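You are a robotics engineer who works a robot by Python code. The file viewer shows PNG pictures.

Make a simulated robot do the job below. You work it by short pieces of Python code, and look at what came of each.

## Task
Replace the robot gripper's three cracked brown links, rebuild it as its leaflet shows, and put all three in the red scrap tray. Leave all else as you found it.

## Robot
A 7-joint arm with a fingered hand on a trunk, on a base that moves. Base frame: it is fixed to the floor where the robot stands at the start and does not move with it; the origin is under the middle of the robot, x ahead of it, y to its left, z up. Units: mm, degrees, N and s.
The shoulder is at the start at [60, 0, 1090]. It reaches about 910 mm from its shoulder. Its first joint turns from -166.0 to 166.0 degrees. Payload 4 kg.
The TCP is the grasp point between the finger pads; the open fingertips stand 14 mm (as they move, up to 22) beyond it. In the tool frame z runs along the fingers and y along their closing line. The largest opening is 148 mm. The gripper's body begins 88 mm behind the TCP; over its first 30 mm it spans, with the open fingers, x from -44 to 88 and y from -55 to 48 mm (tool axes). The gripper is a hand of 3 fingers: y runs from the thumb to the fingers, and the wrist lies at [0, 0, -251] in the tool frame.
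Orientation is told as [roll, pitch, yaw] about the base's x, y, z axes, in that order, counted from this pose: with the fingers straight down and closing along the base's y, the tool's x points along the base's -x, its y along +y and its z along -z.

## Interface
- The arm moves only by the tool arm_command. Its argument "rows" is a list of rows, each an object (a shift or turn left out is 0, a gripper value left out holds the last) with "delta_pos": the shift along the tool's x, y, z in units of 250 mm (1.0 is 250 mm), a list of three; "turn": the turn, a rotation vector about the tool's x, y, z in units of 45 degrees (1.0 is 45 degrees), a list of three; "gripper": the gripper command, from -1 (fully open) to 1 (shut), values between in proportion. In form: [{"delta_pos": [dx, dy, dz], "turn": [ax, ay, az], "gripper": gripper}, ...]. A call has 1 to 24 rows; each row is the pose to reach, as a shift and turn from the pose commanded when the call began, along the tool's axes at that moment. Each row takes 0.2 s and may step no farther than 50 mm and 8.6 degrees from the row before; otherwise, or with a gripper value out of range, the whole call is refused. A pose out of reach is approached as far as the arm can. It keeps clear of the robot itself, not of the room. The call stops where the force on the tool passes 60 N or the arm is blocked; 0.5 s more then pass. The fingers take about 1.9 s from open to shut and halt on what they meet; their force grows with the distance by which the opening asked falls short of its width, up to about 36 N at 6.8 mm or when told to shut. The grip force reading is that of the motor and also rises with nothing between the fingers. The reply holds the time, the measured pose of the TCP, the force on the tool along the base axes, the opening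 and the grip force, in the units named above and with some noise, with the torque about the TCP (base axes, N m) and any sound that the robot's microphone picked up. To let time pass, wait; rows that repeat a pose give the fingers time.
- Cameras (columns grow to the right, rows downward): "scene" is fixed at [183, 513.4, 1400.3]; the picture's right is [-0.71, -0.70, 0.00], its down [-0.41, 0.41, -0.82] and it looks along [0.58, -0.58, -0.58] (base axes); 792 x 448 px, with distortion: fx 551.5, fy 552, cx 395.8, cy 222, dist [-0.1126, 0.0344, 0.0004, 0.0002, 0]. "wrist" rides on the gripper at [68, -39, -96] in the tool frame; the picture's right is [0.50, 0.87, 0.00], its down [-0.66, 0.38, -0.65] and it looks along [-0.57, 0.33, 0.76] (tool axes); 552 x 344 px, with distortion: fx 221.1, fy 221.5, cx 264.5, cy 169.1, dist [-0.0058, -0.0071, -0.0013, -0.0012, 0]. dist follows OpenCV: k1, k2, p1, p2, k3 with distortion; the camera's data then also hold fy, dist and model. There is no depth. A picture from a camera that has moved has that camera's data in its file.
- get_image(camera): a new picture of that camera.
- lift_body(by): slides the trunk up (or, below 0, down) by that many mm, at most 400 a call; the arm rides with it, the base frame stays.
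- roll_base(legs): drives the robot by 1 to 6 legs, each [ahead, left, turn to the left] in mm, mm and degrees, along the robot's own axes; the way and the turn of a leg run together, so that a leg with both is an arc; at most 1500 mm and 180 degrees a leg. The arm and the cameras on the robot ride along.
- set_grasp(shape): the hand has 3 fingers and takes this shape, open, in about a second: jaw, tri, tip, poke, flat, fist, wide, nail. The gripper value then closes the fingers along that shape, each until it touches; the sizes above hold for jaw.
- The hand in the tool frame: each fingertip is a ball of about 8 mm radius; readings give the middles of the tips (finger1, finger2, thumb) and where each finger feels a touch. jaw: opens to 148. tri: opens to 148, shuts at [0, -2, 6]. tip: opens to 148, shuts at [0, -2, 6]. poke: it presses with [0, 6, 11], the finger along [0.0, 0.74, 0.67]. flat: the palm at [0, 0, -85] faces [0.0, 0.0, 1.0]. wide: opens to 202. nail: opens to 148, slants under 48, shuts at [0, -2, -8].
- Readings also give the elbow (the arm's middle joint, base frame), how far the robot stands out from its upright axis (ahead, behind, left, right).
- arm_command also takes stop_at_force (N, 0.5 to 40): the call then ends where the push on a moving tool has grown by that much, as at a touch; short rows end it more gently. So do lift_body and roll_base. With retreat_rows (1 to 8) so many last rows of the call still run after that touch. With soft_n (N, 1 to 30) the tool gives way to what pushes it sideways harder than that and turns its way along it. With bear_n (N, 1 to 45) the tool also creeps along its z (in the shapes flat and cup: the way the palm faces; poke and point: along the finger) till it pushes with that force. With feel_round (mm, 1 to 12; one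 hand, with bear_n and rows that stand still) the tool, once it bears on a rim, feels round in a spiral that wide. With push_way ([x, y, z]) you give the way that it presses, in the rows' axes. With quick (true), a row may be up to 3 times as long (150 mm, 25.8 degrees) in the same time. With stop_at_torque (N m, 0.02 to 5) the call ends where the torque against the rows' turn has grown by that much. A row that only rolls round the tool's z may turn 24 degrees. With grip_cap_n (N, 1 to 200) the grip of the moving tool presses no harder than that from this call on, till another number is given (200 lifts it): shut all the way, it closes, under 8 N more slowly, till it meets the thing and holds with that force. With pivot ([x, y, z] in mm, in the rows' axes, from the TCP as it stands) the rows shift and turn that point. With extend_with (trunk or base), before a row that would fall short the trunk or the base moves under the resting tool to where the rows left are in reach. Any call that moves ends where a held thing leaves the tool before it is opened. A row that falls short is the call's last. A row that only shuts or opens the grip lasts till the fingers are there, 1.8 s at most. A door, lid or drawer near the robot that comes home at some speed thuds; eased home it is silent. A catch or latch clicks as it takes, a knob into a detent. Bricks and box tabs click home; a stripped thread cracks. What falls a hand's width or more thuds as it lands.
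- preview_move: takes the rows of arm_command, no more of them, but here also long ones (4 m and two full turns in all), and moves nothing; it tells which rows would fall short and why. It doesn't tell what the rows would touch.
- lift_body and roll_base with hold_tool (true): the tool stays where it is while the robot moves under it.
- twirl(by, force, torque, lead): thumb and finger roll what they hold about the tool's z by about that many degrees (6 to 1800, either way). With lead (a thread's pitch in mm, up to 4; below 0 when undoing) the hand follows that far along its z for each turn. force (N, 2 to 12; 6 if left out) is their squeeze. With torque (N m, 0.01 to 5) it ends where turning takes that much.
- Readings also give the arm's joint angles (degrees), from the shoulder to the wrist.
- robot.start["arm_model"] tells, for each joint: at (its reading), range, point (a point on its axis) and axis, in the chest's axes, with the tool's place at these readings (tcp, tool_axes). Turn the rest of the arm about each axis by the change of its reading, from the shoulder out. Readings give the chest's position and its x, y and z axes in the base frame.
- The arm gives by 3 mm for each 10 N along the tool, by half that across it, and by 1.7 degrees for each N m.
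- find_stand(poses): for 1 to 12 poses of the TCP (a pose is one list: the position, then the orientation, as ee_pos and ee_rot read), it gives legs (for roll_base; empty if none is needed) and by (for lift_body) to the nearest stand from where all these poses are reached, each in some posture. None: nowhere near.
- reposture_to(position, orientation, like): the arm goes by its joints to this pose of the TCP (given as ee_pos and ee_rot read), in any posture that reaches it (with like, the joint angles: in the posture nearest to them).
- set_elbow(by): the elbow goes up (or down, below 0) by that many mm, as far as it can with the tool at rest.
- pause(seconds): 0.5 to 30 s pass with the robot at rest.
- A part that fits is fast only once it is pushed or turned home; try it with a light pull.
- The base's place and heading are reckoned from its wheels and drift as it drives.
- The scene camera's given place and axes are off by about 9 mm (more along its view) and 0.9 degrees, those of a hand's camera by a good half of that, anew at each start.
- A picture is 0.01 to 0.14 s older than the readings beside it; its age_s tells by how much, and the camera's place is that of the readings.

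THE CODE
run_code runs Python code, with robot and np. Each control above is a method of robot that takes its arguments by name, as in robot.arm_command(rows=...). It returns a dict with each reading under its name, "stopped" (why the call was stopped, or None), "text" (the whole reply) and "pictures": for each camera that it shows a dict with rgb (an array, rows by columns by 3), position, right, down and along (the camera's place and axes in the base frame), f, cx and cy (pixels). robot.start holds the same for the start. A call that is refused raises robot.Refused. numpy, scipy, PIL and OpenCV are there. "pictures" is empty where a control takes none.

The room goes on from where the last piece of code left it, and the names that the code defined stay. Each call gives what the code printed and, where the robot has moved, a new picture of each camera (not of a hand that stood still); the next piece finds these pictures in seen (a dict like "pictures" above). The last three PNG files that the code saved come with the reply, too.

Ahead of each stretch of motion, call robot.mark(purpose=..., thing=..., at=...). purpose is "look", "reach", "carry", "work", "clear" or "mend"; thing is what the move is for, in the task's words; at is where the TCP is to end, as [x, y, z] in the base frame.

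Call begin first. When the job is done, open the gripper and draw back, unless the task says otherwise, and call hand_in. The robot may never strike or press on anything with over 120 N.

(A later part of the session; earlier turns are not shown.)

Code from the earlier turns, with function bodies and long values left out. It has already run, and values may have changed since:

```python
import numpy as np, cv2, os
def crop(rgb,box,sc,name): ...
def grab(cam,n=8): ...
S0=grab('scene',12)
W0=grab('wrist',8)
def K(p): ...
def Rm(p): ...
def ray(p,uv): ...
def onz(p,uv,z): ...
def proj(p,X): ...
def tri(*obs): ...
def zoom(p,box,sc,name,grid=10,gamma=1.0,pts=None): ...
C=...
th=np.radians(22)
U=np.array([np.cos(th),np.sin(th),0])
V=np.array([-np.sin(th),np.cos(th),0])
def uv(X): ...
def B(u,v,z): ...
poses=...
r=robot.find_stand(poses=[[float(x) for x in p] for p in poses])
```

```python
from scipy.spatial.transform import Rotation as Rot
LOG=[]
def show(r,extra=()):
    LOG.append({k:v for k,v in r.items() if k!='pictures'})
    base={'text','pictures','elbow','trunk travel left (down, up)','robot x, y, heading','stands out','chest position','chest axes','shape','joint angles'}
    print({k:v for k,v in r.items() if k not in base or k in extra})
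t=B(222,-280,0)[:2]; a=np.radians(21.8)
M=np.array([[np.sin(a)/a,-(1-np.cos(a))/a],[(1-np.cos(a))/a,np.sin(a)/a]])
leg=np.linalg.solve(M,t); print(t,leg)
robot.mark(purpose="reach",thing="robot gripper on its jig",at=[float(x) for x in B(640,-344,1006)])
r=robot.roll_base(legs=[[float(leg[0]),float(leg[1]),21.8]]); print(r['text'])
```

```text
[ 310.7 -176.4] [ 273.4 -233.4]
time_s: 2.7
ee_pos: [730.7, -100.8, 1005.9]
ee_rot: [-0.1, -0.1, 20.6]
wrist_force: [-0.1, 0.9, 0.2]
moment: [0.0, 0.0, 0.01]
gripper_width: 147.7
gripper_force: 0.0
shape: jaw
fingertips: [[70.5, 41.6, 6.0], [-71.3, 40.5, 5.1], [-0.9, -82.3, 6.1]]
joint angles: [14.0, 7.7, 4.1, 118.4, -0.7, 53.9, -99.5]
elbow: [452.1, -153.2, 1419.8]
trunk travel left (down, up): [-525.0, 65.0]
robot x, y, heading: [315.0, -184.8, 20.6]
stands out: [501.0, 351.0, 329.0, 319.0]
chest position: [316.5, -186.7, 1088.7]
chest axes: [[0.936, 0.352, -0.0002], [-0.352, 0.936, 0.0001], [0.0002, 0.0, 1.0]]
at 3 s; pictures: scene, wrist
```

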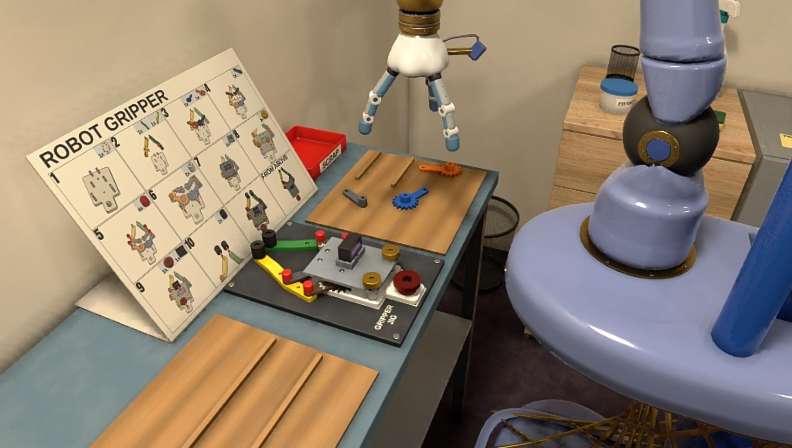

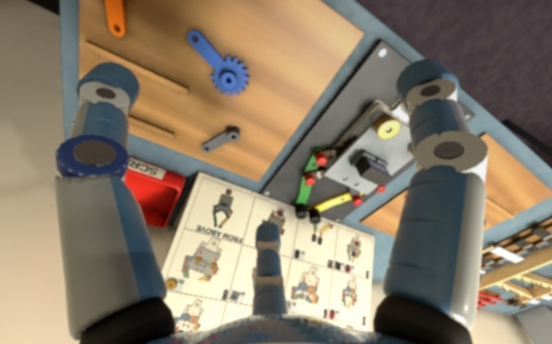

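```python
def grab(cam,n=8,verbose=False):
    ims=[];ps=[]
    for i in range(n):
        p=robot.get_image(camera=cam)['pictures'][cam]; ims.append(np.asarray(p['rgb']).astype(np.float32)); ps.append(p)
    p=dict(p); p['rgb']=np.mean(ims,0)
    for k in ('position','right','down','along'):
        p[k]=np.mean([q[k] for q in ps],0)
    if verbose:
        for q in ps: print(q['position'],np.array(q['along'])*1000,np.array(q['right'])*1000)
    return p
W1=grab('wrist',8,True); S1=grab('scene',8)
print(S1['position'],S1['along']*1000)
zoom(W1,(80,0,280,180),7,'a.png')
zoom(W1,(250,30,450,250),6,'b.png',gamma=0.7)
zoom(W1,(150,170,390,344),6,'c.png')
```

```text
[ 680.9 -159.8 1104.7] [ 415.2  504.8 -756.8] [-772.5  634.9   -0.3]
[ 680.9 -159.8 1104.7] [ 415.2  504.8 -756.8] [-772.5  634.9   -0.3]
[ 680.9 -159.8 1104.7] [ 415.2  504.8 -756.8] [-772.5  634.9   -0.3]
[ 680.9 -159.8 1104.7] [ 415.2  504.8 -756.8] [-772.5  634.9   -0.3]
[ 680.9 -159.8 1104.7] [ 415.2  504.8 -756.8] [-772.5  634.9   -0.3]
[ 680.9 -159.8 1104.7] [ 415.2  504.8 -756.8] [-772.5  634.9   -0.3]
[ 680.9 -159.8 1104.7] [ 415.2  504.8 -756.8] [-772.5  634.9   -0.3]
[ 680.9 -159.8 1104.7] [ 415.2  504.8 -756.8] [-772.5  634.9   -0.3]
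[ 183.   513.4 1400.3] [ 575.6 -580.1 -576.4]
at 3 s; pictures: a.png, b.png, c.png
```

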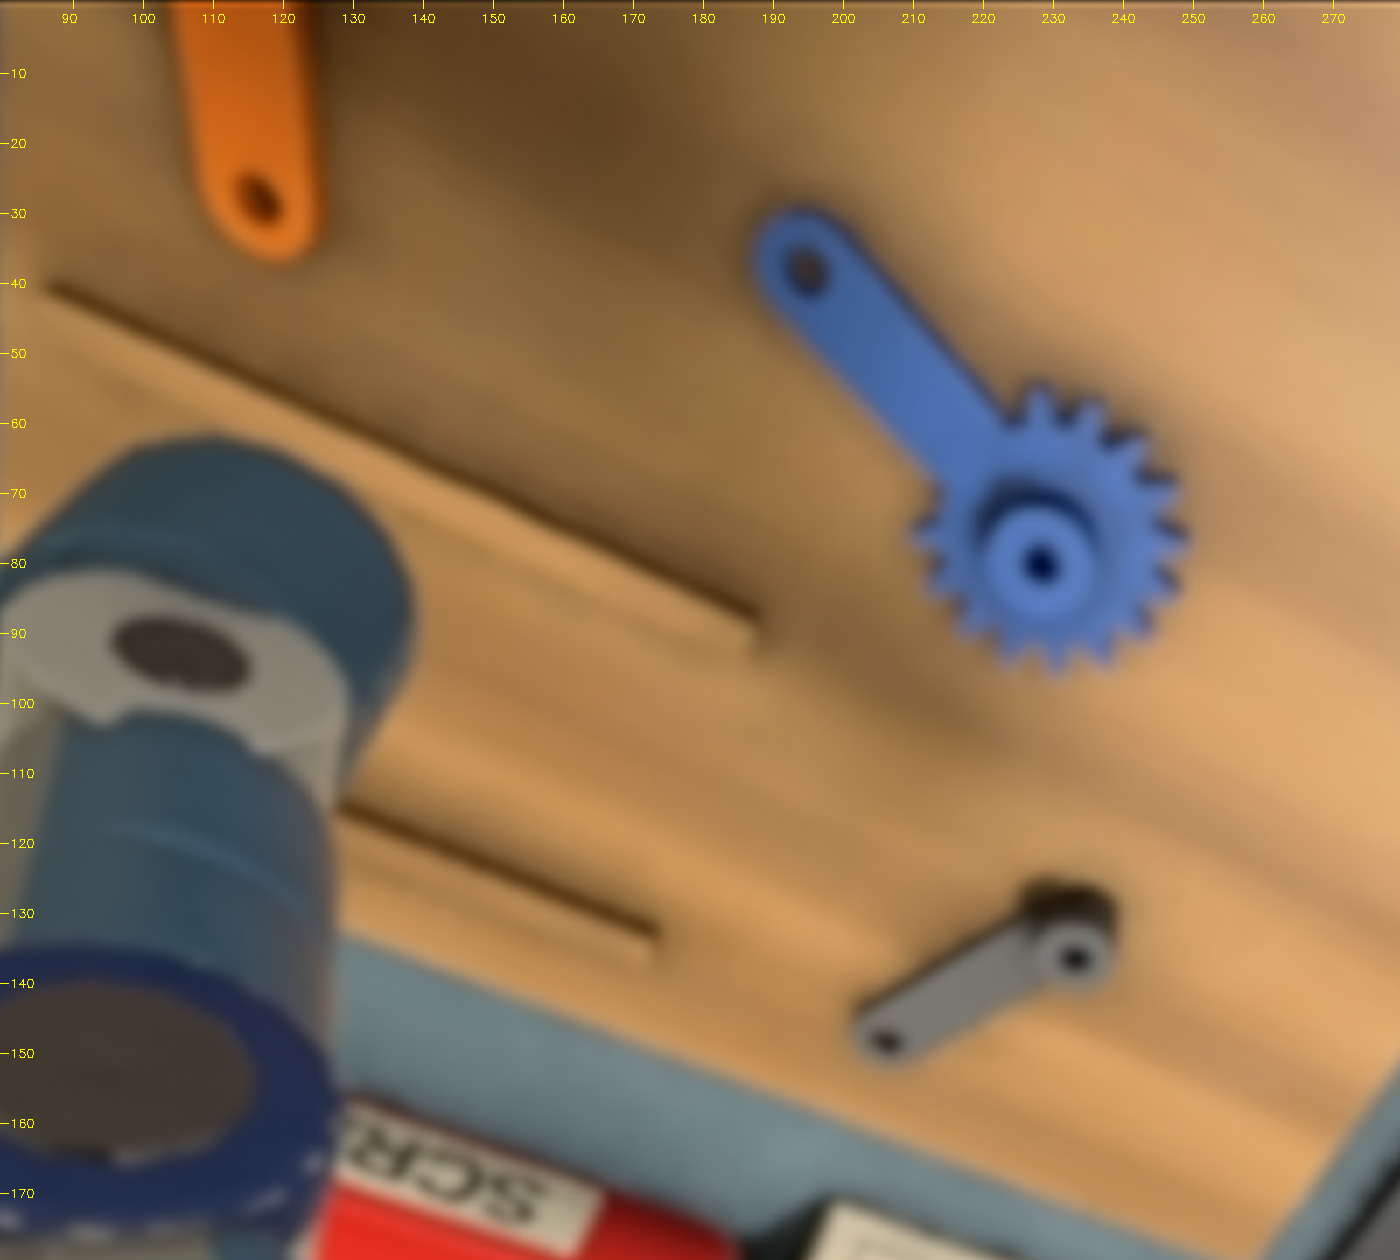

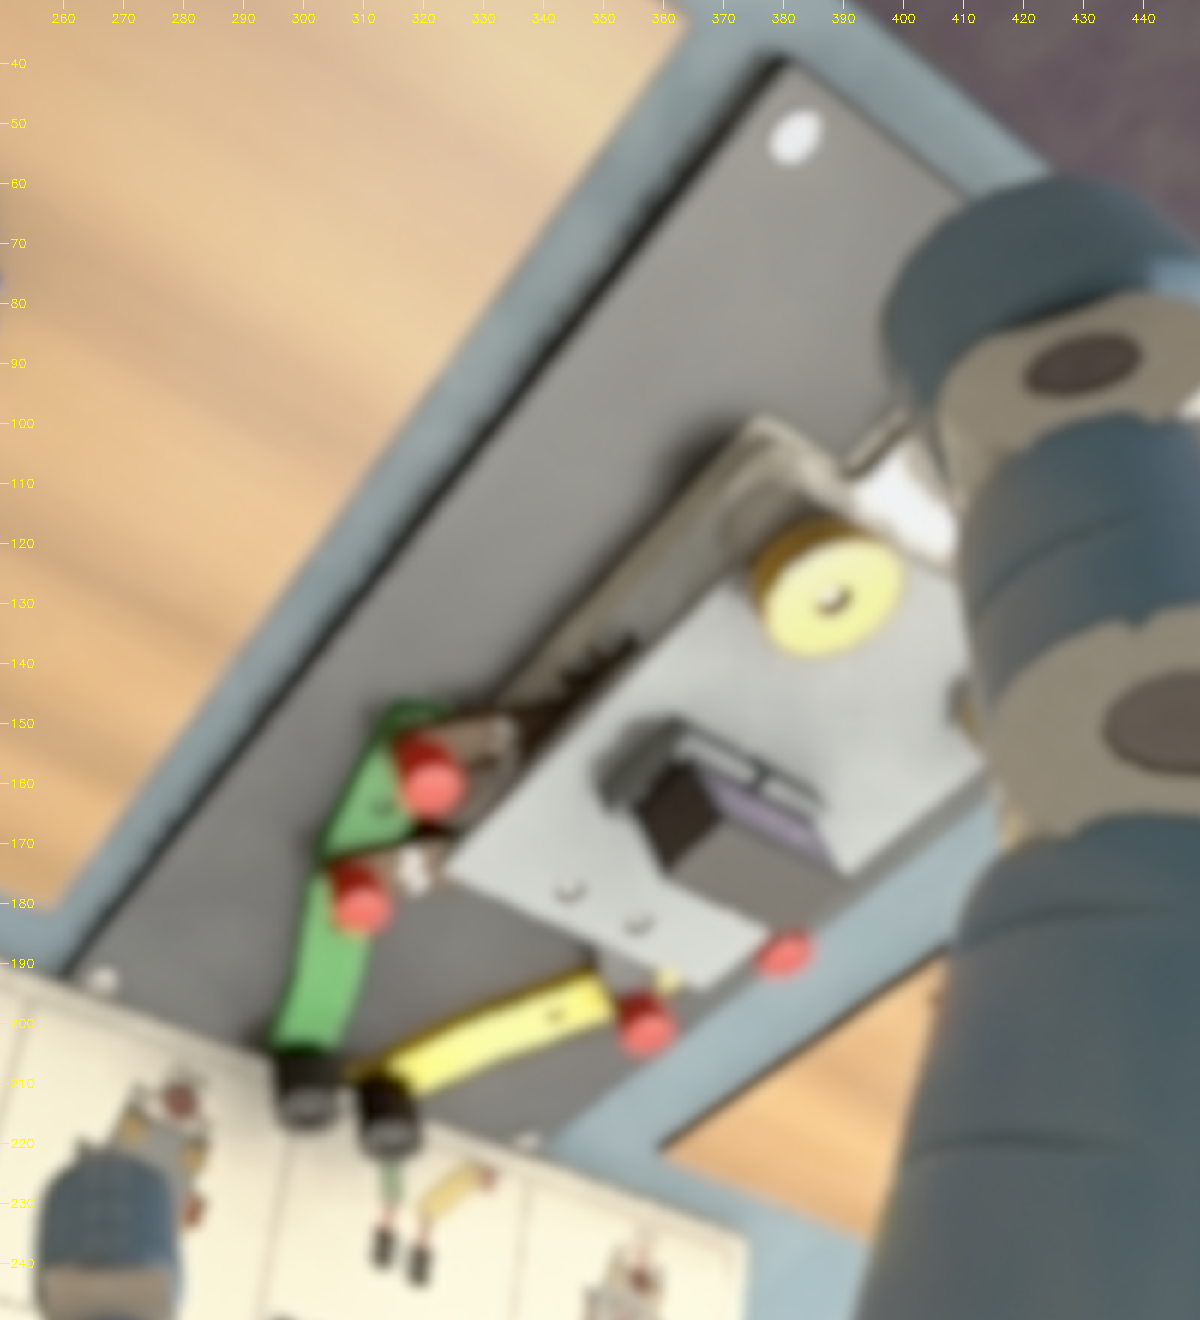

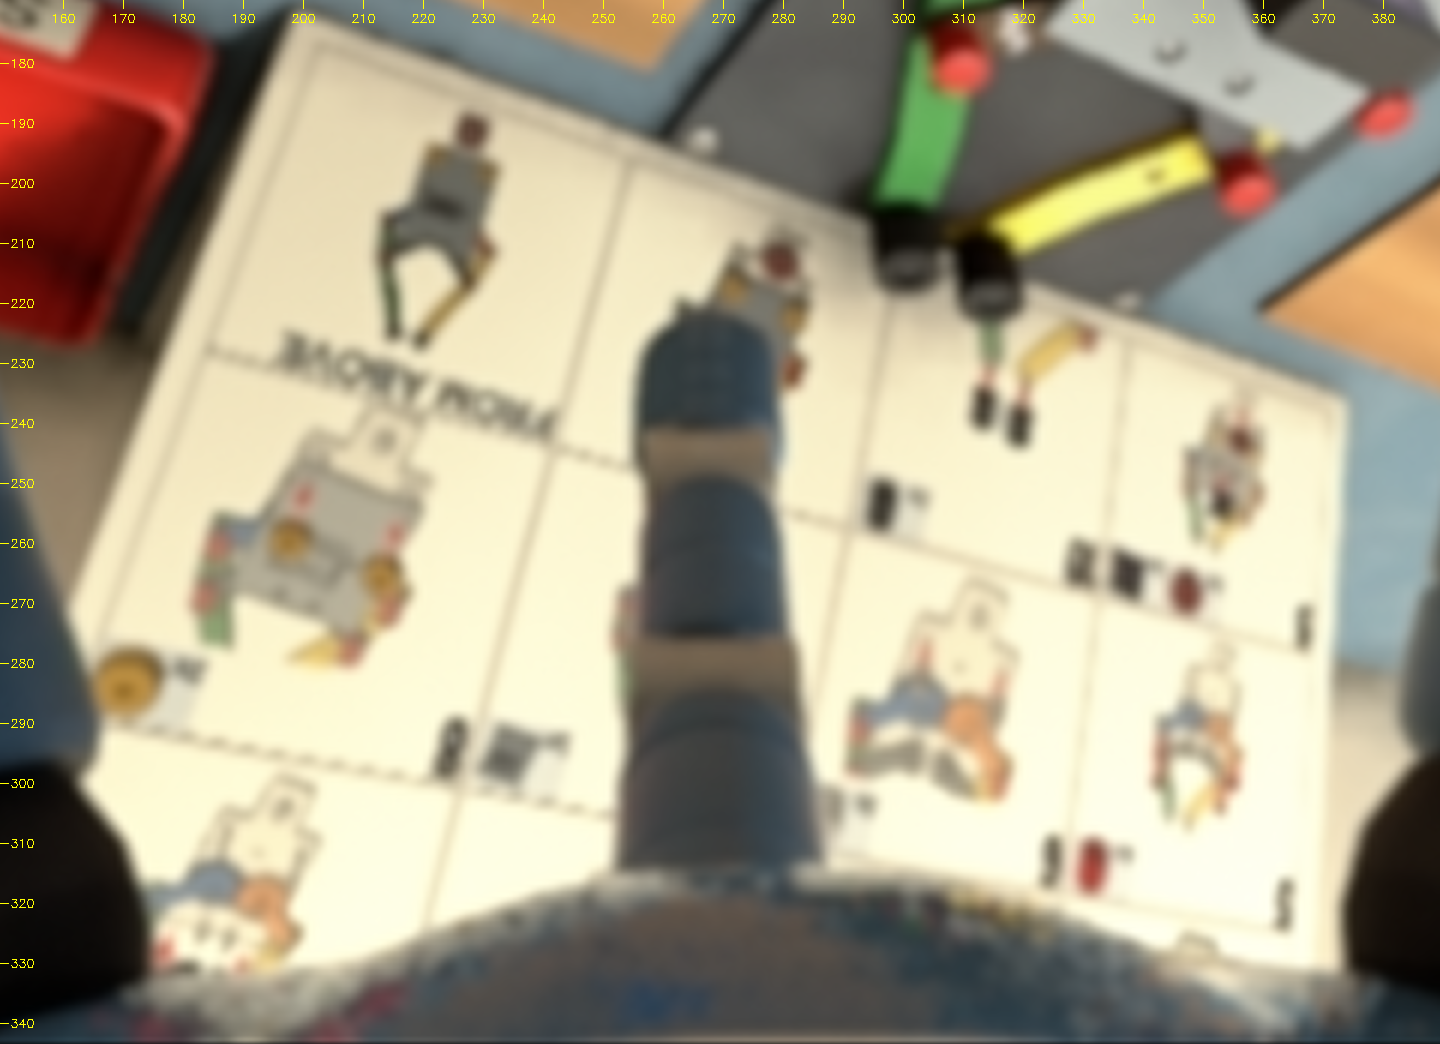

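```python
R0=np.diag([-1.,1,-1])
def RR(rpy): return Rot.from_euler('xyz',rpy,degrees=True).as_matrix()@R0
def rpy(R): return Rot.from_matrix(R@R0).as_euler('xyz',degrees=True)
def Ry(y): return RR([0,0,y])
def gv(w): return float(np.clip(1-2*w/148,-1,1))
class St: pass
st=St(); st.p=np.array(r['ee_pos']); st.R=RR(r['ee_rot']); st.g=-1.; st.r=r
def mkrows(poses):
    rows=[]
    for p,R,g in poses:
        d={'delta_pos':[float(x) for x in st.R.T@(np.array(p)-st.p)/250],'turn':[float(x) for x in Rot.from_matrix(st.R.T@R).as_rotvec(degrees=True)/45]}
        if g is not None: d['gripper']=float(g)
        rows.append(d)
    return rows
def brief(r):
    LOG.append({k:v for k,v in r.items() if k!='pictures'}); st.r=r
    skip={'text','pictures','elbow','trunk travel left (down, up)','robot x, y, heading','stands out','chest position','chest axes','shape'}
    print(' | '.join(f'{k}={v}' for k,v in r.items() if k not in skip and v is not None))
def resync(r):
    R=RR(r['ee_rot']); f=R.T@(np.array(r['wrist_force'])-st.f0)
    st.p=np.array(r['ee_pos'])-R@(f*np.array([.15,.15,.3]))
st.f0=np.array([-0.1,0.85,0.])
def send(poses,**kw):
    r=robot.arm_command(rows=mkrows(poses),**kw); brief(r)
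    st.p=np.array(poses[-1][0],float); st.R=poses[-1][1]
    for _,_,g in poses:
        if g is not None: st.g=g
    if r['stopped'] or any(k in kw for k in('bear_n','soft_n')): resync(r)
    return r
from scipy.interpolate import PchipInterpolator
def path(vias,R=None,g=None,vmax=40,wmax=7.5,n=None,rspan=(0,1),gspan=(0,1),rad=40):
    # rounded polyline through the vias, eased at both ends
    P=[st.p]+[np.array(v,float) for v in vias]; pts=[P[0]]
    for i in range(1,len(P)-1):
        a,b,c=P[i-1],P[i],P[i+1]; la,lc=np.linalg.norm(a-b),np.linalg.norm(c-b)
        ra=min(rad,la*0.5); rc=min(rad,lc*0.5)
        A=b+(a-b)/la*ra; Cc=b+(c-b)/lc*rc
        pts+=[(1-t)**2*A+2*t*(1-t)*b+t*t*Cc for t in np.linspace(0,1,12)]
    pts.append(P[-1]); pts=np.array(pts); s=np.r_[0,np.cumsum(np.linalg.norm(np.diff(pts,axis=0),axis=1)+1e-9)]
    R=st.R if R is None else R; rv=Rot.from_matrix(st.R.T@R).as_rotvec(); ang=np.degrees(np.linalg.norm(rv))
    if n is None: n=int(max(2,np.ceil(1.35*s[-1]/vmax),np.ceil(1.35*ang/wmax/(rspan[1]-rspan[0]))))
    n=min(n,24); out=[]
    def ease(t,a=0.25):
        v=1/(1-a); return v*t*t/(2*a) if t<a else (1-v*(1-t)**2/(2*a) if t>1-a else v*(t-a/2))
    for i in range(1,n+1):
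        t=i/n; e=ease(t); p=np.array([np.interp(e*s[-1],s,pts[:,k]) for k in range(3)])
        er=ease(float(np.clip((t-rspan[0])/(rspan[1]-rspan[0]),0,1))); eg=float(np.clip((t-gspan[0])/(gspan[1]-gspan[0]),0,1))
        out.append((p,st.R@Rot.from_rotvec(rv*er).as_matrix(),None if g is None else st.g+(g-st.g)*eg))
    return out
def mark(purpose,thing,at): robot.mark(purpose=purpose,thing=thing,at=[float(x) for x in at])
nutR=tri((S1,(390,249.3)),(W1,(388.3,129)));print(nutR)
print(tri((S1,(405,194.7)),(W1,(228.2,80.3))),tri((S1,(436.3,260.8)),(W1,(382,52.3))))
tgt=np.array([nutR[0][0],nutR[0][1],945])
mark('reach','right brass nut',[tgt[0],tgt[1],878])
r=robot.set_grasp(shape='tip'); brief(r)
r=send(path([tgt+[20,-30,45],tgt],R=Ry(-8),g=gv(70)))
W2=grab('wrist'); print(W2['position'])
zoom(W2,(0,0,552,344),3,'a.png',grid=20)
```

```text
(array([656.8,  42.1, 875.2]), [array([2.9, 1.3]), array([-2.1,  3.9])])
(array([ 774.1, -114.9,  850.5]), [array([3.2, 1.5]), array([-1.6,  5.7])]) (array([621.7, -26.6, 834.4]), [array([2.1, 0.4]), array([-1.7,  3.2])])
time_s=3.6 | ee_pos=[729.9, -100.4, 1007.3] | ee_rot=[-0.1, -0.1, 20.6] | wrist_force=[-0.1, 0.2, 0.5] | moment=[-0.01, 0.0, 0.01] | gripper_width=147.7 | gripper_force=0.0 | fingertips=[[70.5, 41.6, 6.0], [-71.3, 40.5, 5.1], [-0.9, -82.3, 6.1]] | joint angles=[14.0, 7.7, 4.1, 118.4, -0.7, 53.9, -99.5]
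time_s=5.5 | ee_pos=[656.5, 43.5, 945.0] | ee_rot=[0.0, 0.4, -8.0] | wrist_force=[-0.8, -0.1, 0.2] | moment=[-0.02, 0.01, 0.0] | gripper_width=73.4 | gripper_force=0.0 | fingertips=[[39.0, 22.0, 5.7], [-36.9, 21.8, 5.8], [-0.4, -46.4, 6.1]] | joint angles=[-5.4, 13.0, 11.2, 124.9, -3.3, 42.7, -42.7] | joints allow a turn about the tool's z of=[280.0, -190.0]
[ 584.8   14.6 1042.6]
at 5 s; pictures: scene, wrist, a.png
```

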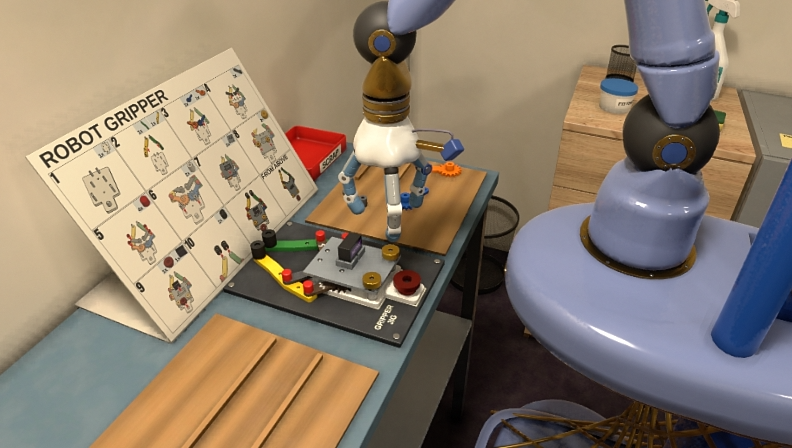

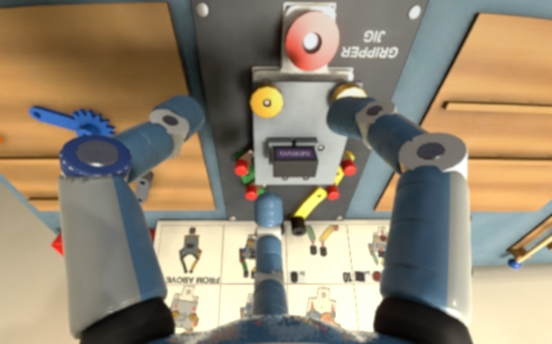

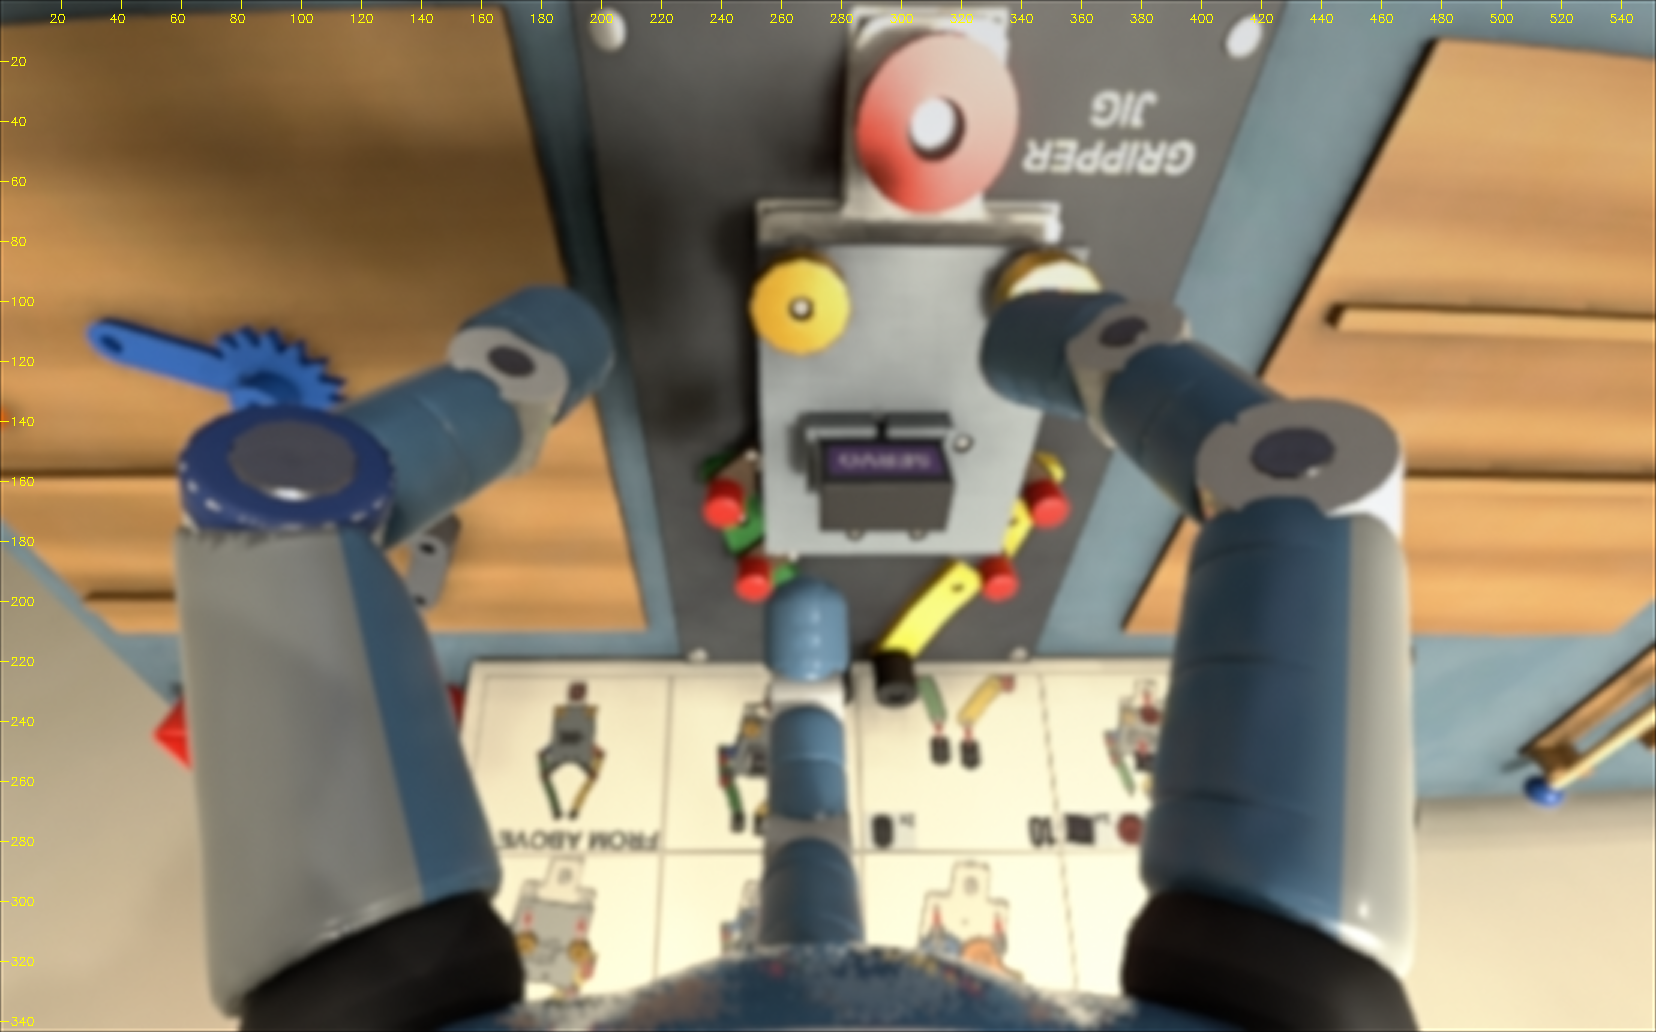

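```python
zoom(W2,(220,70,370,210),9,'a.png')
zoom(W2,(180,0,430,110),6,'b.png')
zoom(W2,(200,170,400,250),7,'c.png')
```

```text
at 5 s; pictures: a.png, b.png, c.png
```

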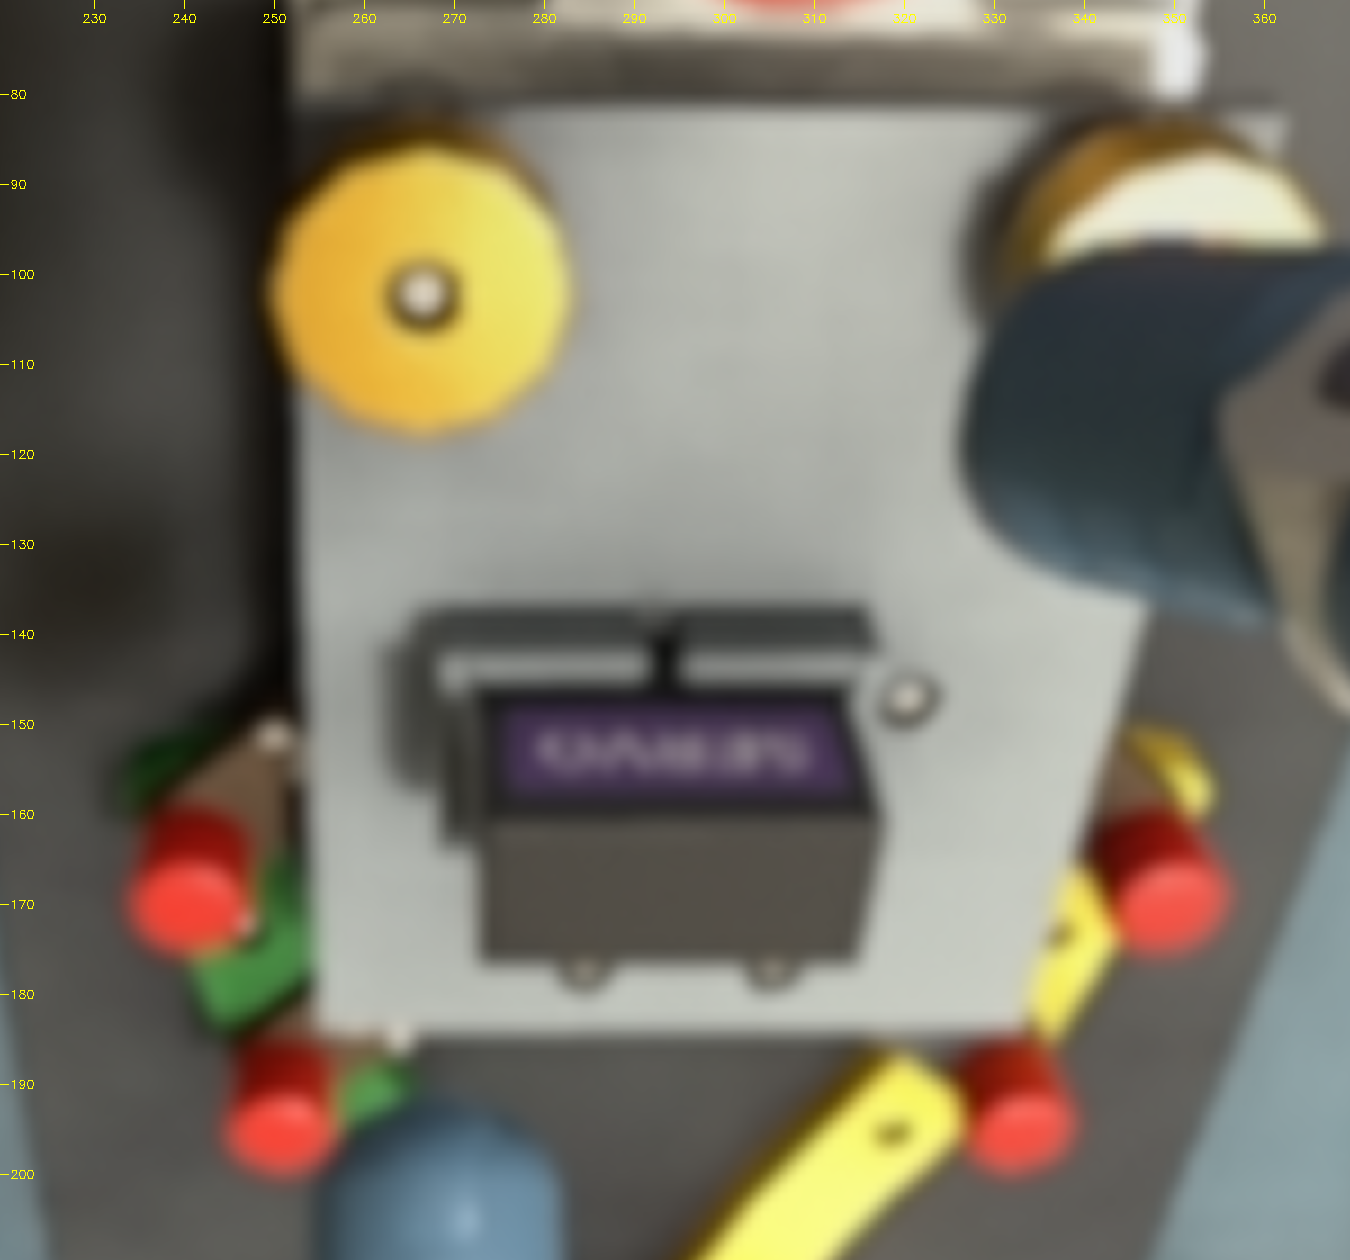

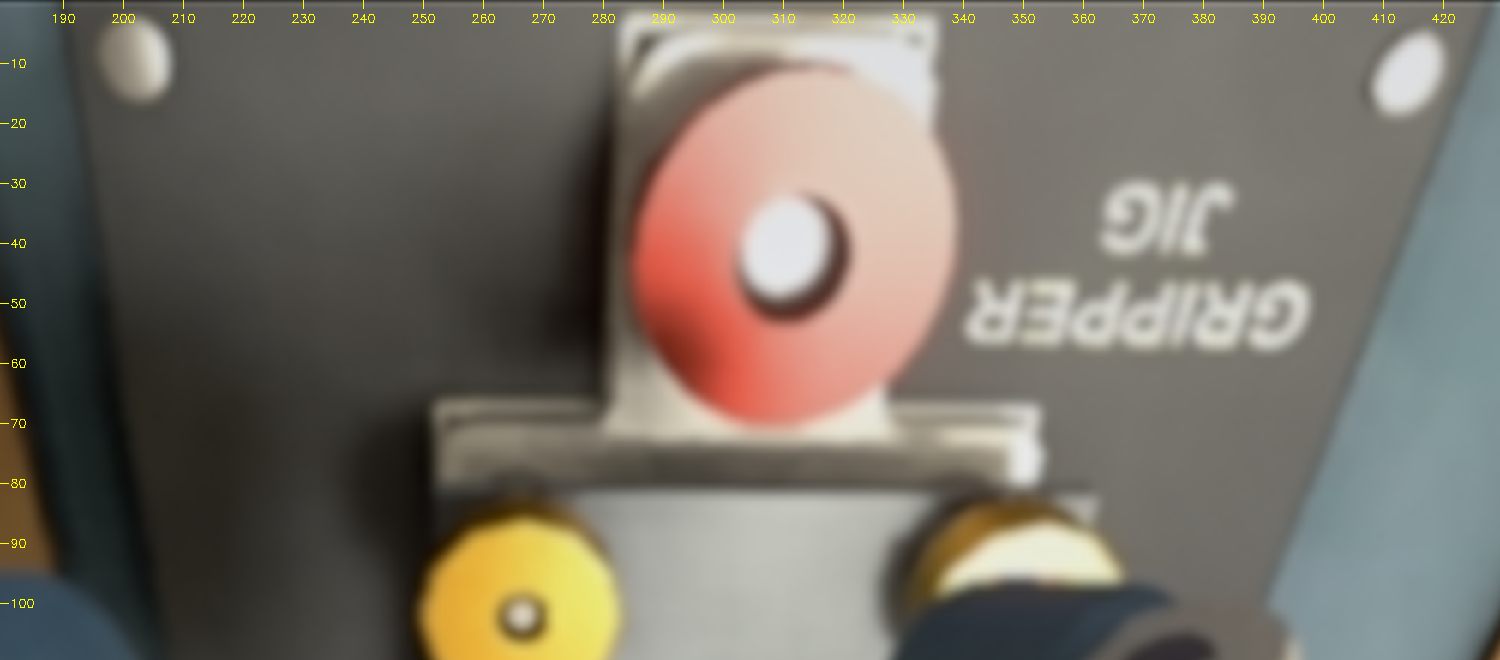

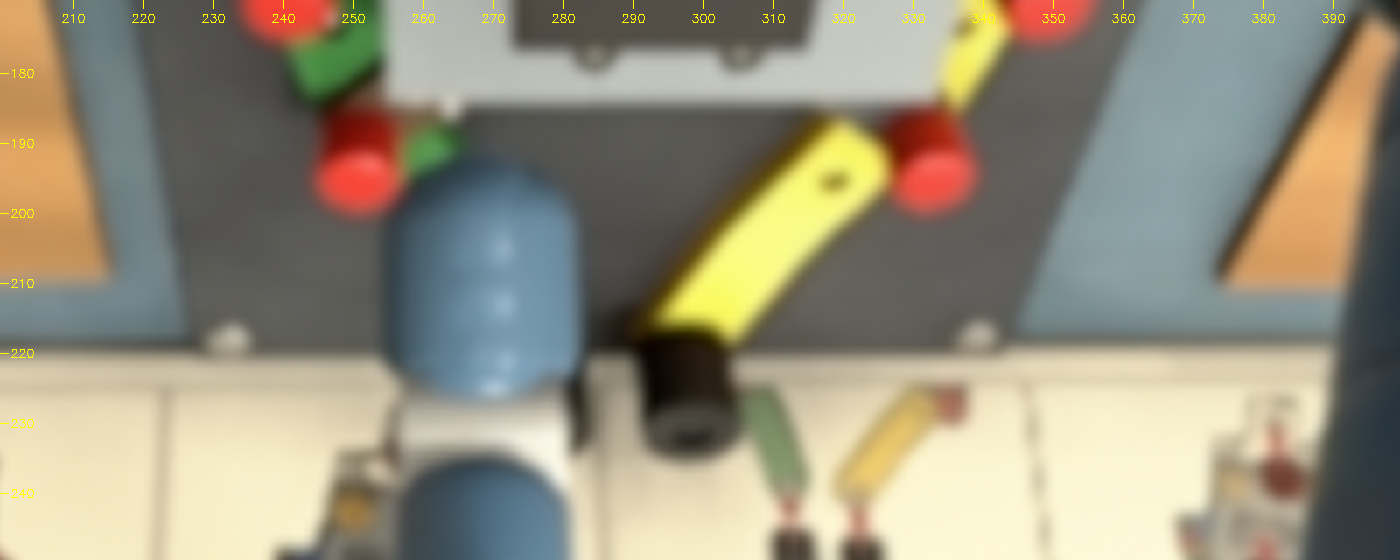

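```python
from scipy.optimize import least_squares
VIEWS={'S':S1,'W0':W0,'W1':W1,'W2':W2}
OBS={}
def ob(view,**k):
    for n,p in k.items(): OBS[(view,n)]=np.array(p,float)
ob('S',scr_nr=(436.3,260.8),scr_nl=(395.8,335.7),scr_fr=(289,223.2),scr_fl=(230.6,284.4),knob=(406.5,278.3),nutL=(371.3,277.3),nutR=(390,249.3),
   capL1=(307.6,282.5),capL2=(286.3,271.3),capR2=(319.7,232.4),blue=(405,194.5),blueE=(424,188.8),grey=(362.2,197.0),greyE=(346,190.1),orange=(449.3,163.5),orangeE=(422.6,166.8),
   hGL=(341.5,270.2),hL=(319.4,259.4),hR=(326.9,250.0),plFL=(302.7,271.2),plFR=(331.7,236.0),bR_fl=(305,220),bR_nl=(444.5,253.8),bL_nr=(379,371),bL_fr=(216.5,313),yh=(279.5,273.3),padL=(257.3,243.8),padR=(268.5,232.6),
   svNL=(349.2,248.6),svFL=(337.8,246.2))
ob('W0',scr_nr=(232.2,180.8),scr_nl=(326.3,189.6),scr_fr=(227.7,256.2),knob=(279,203.5),nutL=(294.5,226),capL1=(296.8,244.5),capL2=(288.3,253.5),capR2=(242.5,251),capR1=(239,239.7),bR_nl=(216,174.5),bR_fl=(218,250.5),bL_nr=(356,189.8),bL_fr=(314.5,257))
ob('W1',scr_nr=(382.1,52.3),scr_fr=(266.7,192.8),scr_fl=(337.3,219.8),nutR=(388.3,129.3),capR1=(321.8,161),capR2=(309.7,181.2),capL2=(357.4,201.9),capL1=(380.4,188.8),blue=(228.3,80.3),blueE=(194.8,38.3),grey=(233.1,136.5),greyE=(206.3,148.3),orangeE=(116.5,28.1),
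   hR=(344.5,177.7),hL=(355.8,183.2),plFR=(323.7,175),bR_fl=(258,181.5),bL_fr=(359.5,221.3),yh=(342.1,198.7),padR=(300.5,214),padL=(314.3,218.7))
ob('W2',scr_nr=(202,9.3),scr_nl=(414.3,11.7),scr_fr=(232.2,218),scr_fl=(339.2,217.6),knob=(311.7,42.3),nutR=(266.5,102.4),capR1=(240.2,170.4),capR2=(250.8,195.5),capL1=(349.3,170.0),capL2=(332.8,195.0),blueE=(36.7,114.2),grey=(142.5,182.3),
   hGL=(320.3,147.2),hR=(284.5,177.4),hL=(305.3,177.3),plFR=(254.7,184.4),bR_fl=(215.5,210),bL_fr=(374,210.7),bL_nr=(478,12.5),yh=(318.6,195.4),padL=(298,231),svNL=(317.5,160.4),svFL=(315,176.8))
SAMEZ=[['scr_nr','scr_nl','scr_fr','scr_fl'],['capL1','capL2','capR1','capR2'],['nutL','nutR'],['hGL','hL','hR','plFL','plFR'],['bR_fl','bR_nl','bL_nr','bL_fr'],['padL','padR'],['blue','orange'],['blueE','orangeE'],['svNL','svFL']]
CAL={'w':np.zeros(6),'s':np.zeros(6)}; VE={}
def cor(p,e):
    R=Rm(p); q=dict(p); q['position']=np.array(p['position'])+R.T@e[3:]
    R2=Rot.from_rotvec(np.radians(e[:3])).as_matrix()@R; q['right'],q['down'],q['along']=R2; return q
def wv(p): return cor(p,CAL['w'])
def sv(p): return cor(p,CAL['s'])
PT={}; PRI=[]
def BA(verbose=True):
    names=sorted({n for _,n in OBS}); vs=[v for v in VIEWS if v!='S']
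    X0=[]
    for n in names:
        o=[(VIEWS[v],OBS[(v,m)]) for v,m in OBS if m==n]
        X0.append(PT[n] if n in PT else (tri(*o)[0] if len(o)>1 else onz(o[0][0],o[0][1],850)))
    x0=np.r_[CAL['w'],CAL['s'],np.concatenate([VE.get(v,np.zeros(6)) for v in vs]),np.ravel(X0)]; nv=len(vs)
    idx={v:[names.index(n) for (w,n) in OBS if w==v] for v in VIEWS}; px={v:np.array([OBS[k] for k in OBS if k[0]==v]) for v in VIEWS}
    def cams(x):
        out={'S':cor(VIEWS['S'],x[6:12])}
        for i,v in enumerate(vs):
            q=cor(VIEWS[v],x[:6]); e=x[12+6*i:18+6*i]; Rw=Rot.from_rotvec(np.radians(e[:3])).as_matrix()
            q['position']=q['position']+e[3:]; q['right'],q['down'],q['along']=Rm(q)@Rw.T; out[v]=q
        return out
    def f(x):
        c=cams(x); P=x[12+6*nv:].reshape(-1,3); res=[]
        for v in VIEWS: res.append(((proj(c[v],P[idx[v]])-px[v])/(0.5 if v=='W0' else 0.3)).ravel())
        res+=[x[:3]/0.4,x[3:6]/3.5,x[6:9]/1.0,x[9:12]/15]
        for i,v in enumerate(vs):
            e=x[12+6*i:18+6*i]; res.append(e/(np.array([.08,.08,1,15,15,.4]) if v=='W0' else np.array([.08,.08,.08,.4,.4,.4])))
        for g in SAMEZ:
            z=np.array([P[names.index(n),2] for n in g if n in names]); res.append((z-z.mean())/0.2)
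        for n,X,s in PRI: res.append((P[names.index(n)]-np.array(X))/np.array(s))
        return np.concatenate(res)
    s=least_squares(f,x0,loss='soft_l1',f_scale=1.5); x=s.x
    CAL['w']=x[:6];CAL['s']=x[6:12]
    for i,v in enumerate(vs): VE[v]=x[12+6*i:18+6*i]
    P=x[12+6*nv:].reshape(-1,3)
    for n,X in zip(names,P): PT[n]=X
    cov=np.linalg.pinv(s.jac.T@s.jac); sd=np.sqrt(np.diag(cov)); c=cams(x); CAL['cams']=c
    if verbose:
        print('w',np.round(x[:6],2).tolist(),np.round(sd[:6],2).tolist(),'s',np.round(x[6:12],2).tolist())
        for v in vs: print(v,np.round(VE[v],2).tolist())
        for v in VIEWS:
            e=proj(c[v],P[idx[v]])-px[v]; print(v,'rms %.2f'%np.sqrt((e**2).mean()),[(names[i],np.round(d,1).tolist()) for i,d in zip(idx[v],e) if np.abs(d).max()>0.8])
        if verbose is True:
            for i,n in enumerate(names): print(n,PT[n],uv(PT[n]),sd[12+6*nv+3*i:15+6*nv+3*i])
BA()
```

```text
w [0.33, -0.14, -0.26, -1.85, -1.98, -2.41] [0.11, 0.22, 0.26, 2.42, 3.38, 3.61] s [0.59, -0.68, -0.7, -2.44, 0.06, 22.65]
W0 [-0.03, 0.04, -0.63, 5.87, -4.01, -0.1]
W1 [0.09, -0.03, 0.03, 0.09, -0.01, 0.05]
W2 [-0.02, 0.02, -0.03, -0.1, 0.02, 0.05]
S rms 0.20 [('bR_fl', [-0.9, -0.3])]
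W0 rms 0.23 []
W1 rms 0.22 []
W2 rms 0.21 []
bL_fr [774.8 278.3 821.6] [822.7 -32.2 821.6] [2.2 2.4 4.3]
bL_nr [532.3 187.6 821.5] [563.8 -25.4 821.5] [3.4 2.8 4.3]
bR_fl [864.6  44.1 821.6] [ 818.2 -283.   821.6] [1.8 1.6 4.3]
bR_nl [623.7 -54.  821.5] [ 558.1 -283.7  821.5] [3.1 2.5 4.3]
blue [ 771.6 -117.6  840.2] [ 671.3 -398.1  840.2] [2.4 2.2 4.3]
blueE [ 771.5 -170.9  827.9] [ 651.4 -447.4  827.9] [2.5 2.5 4.3]
capL1 [699.7 164.7 853.5] [ 710.5 -109.4  853.5] [2.3 2.1 4.2]
capL2 [742.6 170.8 853.5] [ 752.5 -119.8  853.5] [2.1 2.  4.2]
capR1 [745.1  49.1 853.6] [ 709.3 -233.6  853.6] [2.1 1.8 4.2]
capR2 [780.8  74.3 853.5] [ 751.8 -223.6  853.5] [1.9 1.7 4.2]
grey [822.6 -58.2 839.4] [ 740.9 -362.1  839.4] [2.  1.9 4.3]
greyE [874.9 -65.2 828.8] [ 786.8 -388.2  828.8] [2.  1.9 4.3]
hGL [682.  115.  857.4] [ 675.4 -148.9  857.4] [2.4 2.  4.2]
hL [725.  121.2 857.3] [ 717.6 -159.3  857.3] [2.2 1.9 4.2]
hR [733.7  98.8 857.3] [ 717.3 -183.3  857.3] [2.1 1.8 4.2]
knob [602.5  59.9 854.8] [ 581.  -170.1  854.8] [2.9 2.3 4.2]
nutL [627.1 106.5 871.3] [ 621.4 -136.2  871.3] [2.8 2.3 4.1]
nutR [652.4  43.  871.3] [ 621.  -204.5  871.3] [2.6 2.1 4.1]
orange [ 784.9 -261.4  840.2] [ 629.8 -536.4  840.2] [3.1 3.4 4.3]
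orangeE [ 828.5 -230.9  827.9] [ 681.6 -524.5  827.9] [2.7 2.7 4.3]
padL [826.5 164.1 855.3] [ 827.8 -157.4  855.3] [1.8 1.8 4.2]
padR [838.3 133.9 855.2] [ 827.4 -189.9  855.2] [1.8 1.7 4.2]
plFL [721.4 156.2 857.4] [ 727.4 -125.5  857.4] [2.3 2.  4.2]
plFR [755.8  70.9 857.5] [ 727.3 -217.4  857.5] [2.1 1.8 4.2]
scr_fl [806.2 232.4 827.5] [834.5 -86.5 827.5] [2.  2.1 4.3]
scr_fr [868.4  73.2 827.5] [ 832.5 -257.5  827.5] [1.7 1.6 4.3]
scr_nl [554.4 133.1 827.6] [563.9 -84.3 827.6] [3.3 2.6 4.3]
scr_nr [617.2 -25.6 827.6] [ 562.6 -255.   827.6] [2.9 2.4 4.3]
svFL [694.3 108.7 892. ] [ 684.4 -159.3  892. ] [2.4 2.  4.1]
svNL [676.9 101.  892. ] [ 665.5 -159.9  892. ] [2.5 2.  4.1]
yh [766.1 168.8 834.3] [ 773.6 -130.5  834.3] [2.  1.9 4.3]
at 5 s; pictures: none, as the robot has not moved
```

```python
def mount(p,r):
    R=RR(r['ee_rot']); return R.T@(np.array(p['position'])-np.array(r['ee_pos'])), Rm(p)@R
print(mount(W2,st.r)[0],mount(W1,LOG[0])[0],mount(W0,robot.start)[0])
np.set_printoptions(precision=4); print(mount(W2,st.r)[1],mount(W1,LOG[0])[1],mount(W0,robot.start)[1]); np.set_printoptions(precision=1)
MP=np.mean([mount(W2,st.r)[0],mount(W1,LOG[0])[0],mount(W0,robot.start)[0]],0)
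a=np.radians(30); 
MR=np.mean([mount(W2,st.r)[1],mount(W1,LOG[0])[1],mount(W0,robot.start)[1]],0)
def toolcam(e=None):
    q=dict(W2); q['position']=MP; q['right'],q['down'],q['along']=MR; return cor(q,CAL['w'] if e is None else e)
def sph(c,X,r,n=40):
    d=np.array(X)-c['position']; d/=np.linalg.norm(d); a=np.cross(d,[0,0,1]); a/=np.linalg.norm(a); b=np.cross(d,a)
    return proj(c,[np.array(X)+r*(a*np.cos(t)+b*np.sin(t)) for t in np.linspace(0,2*np.pi,n)])
c=toolcam()
zoom(W2,(140,70,400,240),6,'a.png',pts=np.vstack([sph(c,t,8) for t in st.r['fingertips']]),gamma=0.8)
zoom(W0,(60,40,490,270),3.6,'b.png',pts=np.vstack([sph(c,t,8) for t in robot.start['fingertips']]),gamma=0.7)
S2=grab('scene')
Rt=RR(st.r['ee_rot']); 
zoom(S2,(320,140,440,260),10,'c.png',pts=np.vstack([sph(sv(S2),np.array(st.r['ee_pos'])+Rt@np.array(t),8,16) for t in st.r['fingertips']]))
```

```text
[ 67.7 -38.6 -97.1] [ 66.6 -38.5 -97.4] [ 67.3 -38.4 -98.6]
[[ 0.5     0.866  -0.    ]
 [-0.656   0.3787 -0.6529]
 [-0.5654  0.3265  0.7574]] [[ 0.4997  0.8662 -0.0021]
 [-0.6566  0.3773 -0.6531]
 [-0.5649  0.3278  0.7573]] [[ 0.5008  0.8656  0.0012]
 [-0.653   0.3787 -0.6558]
 [-0.5681  0.3277  0.7549]]
at 5 s; pictures: a.png, b.png, c.png
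```

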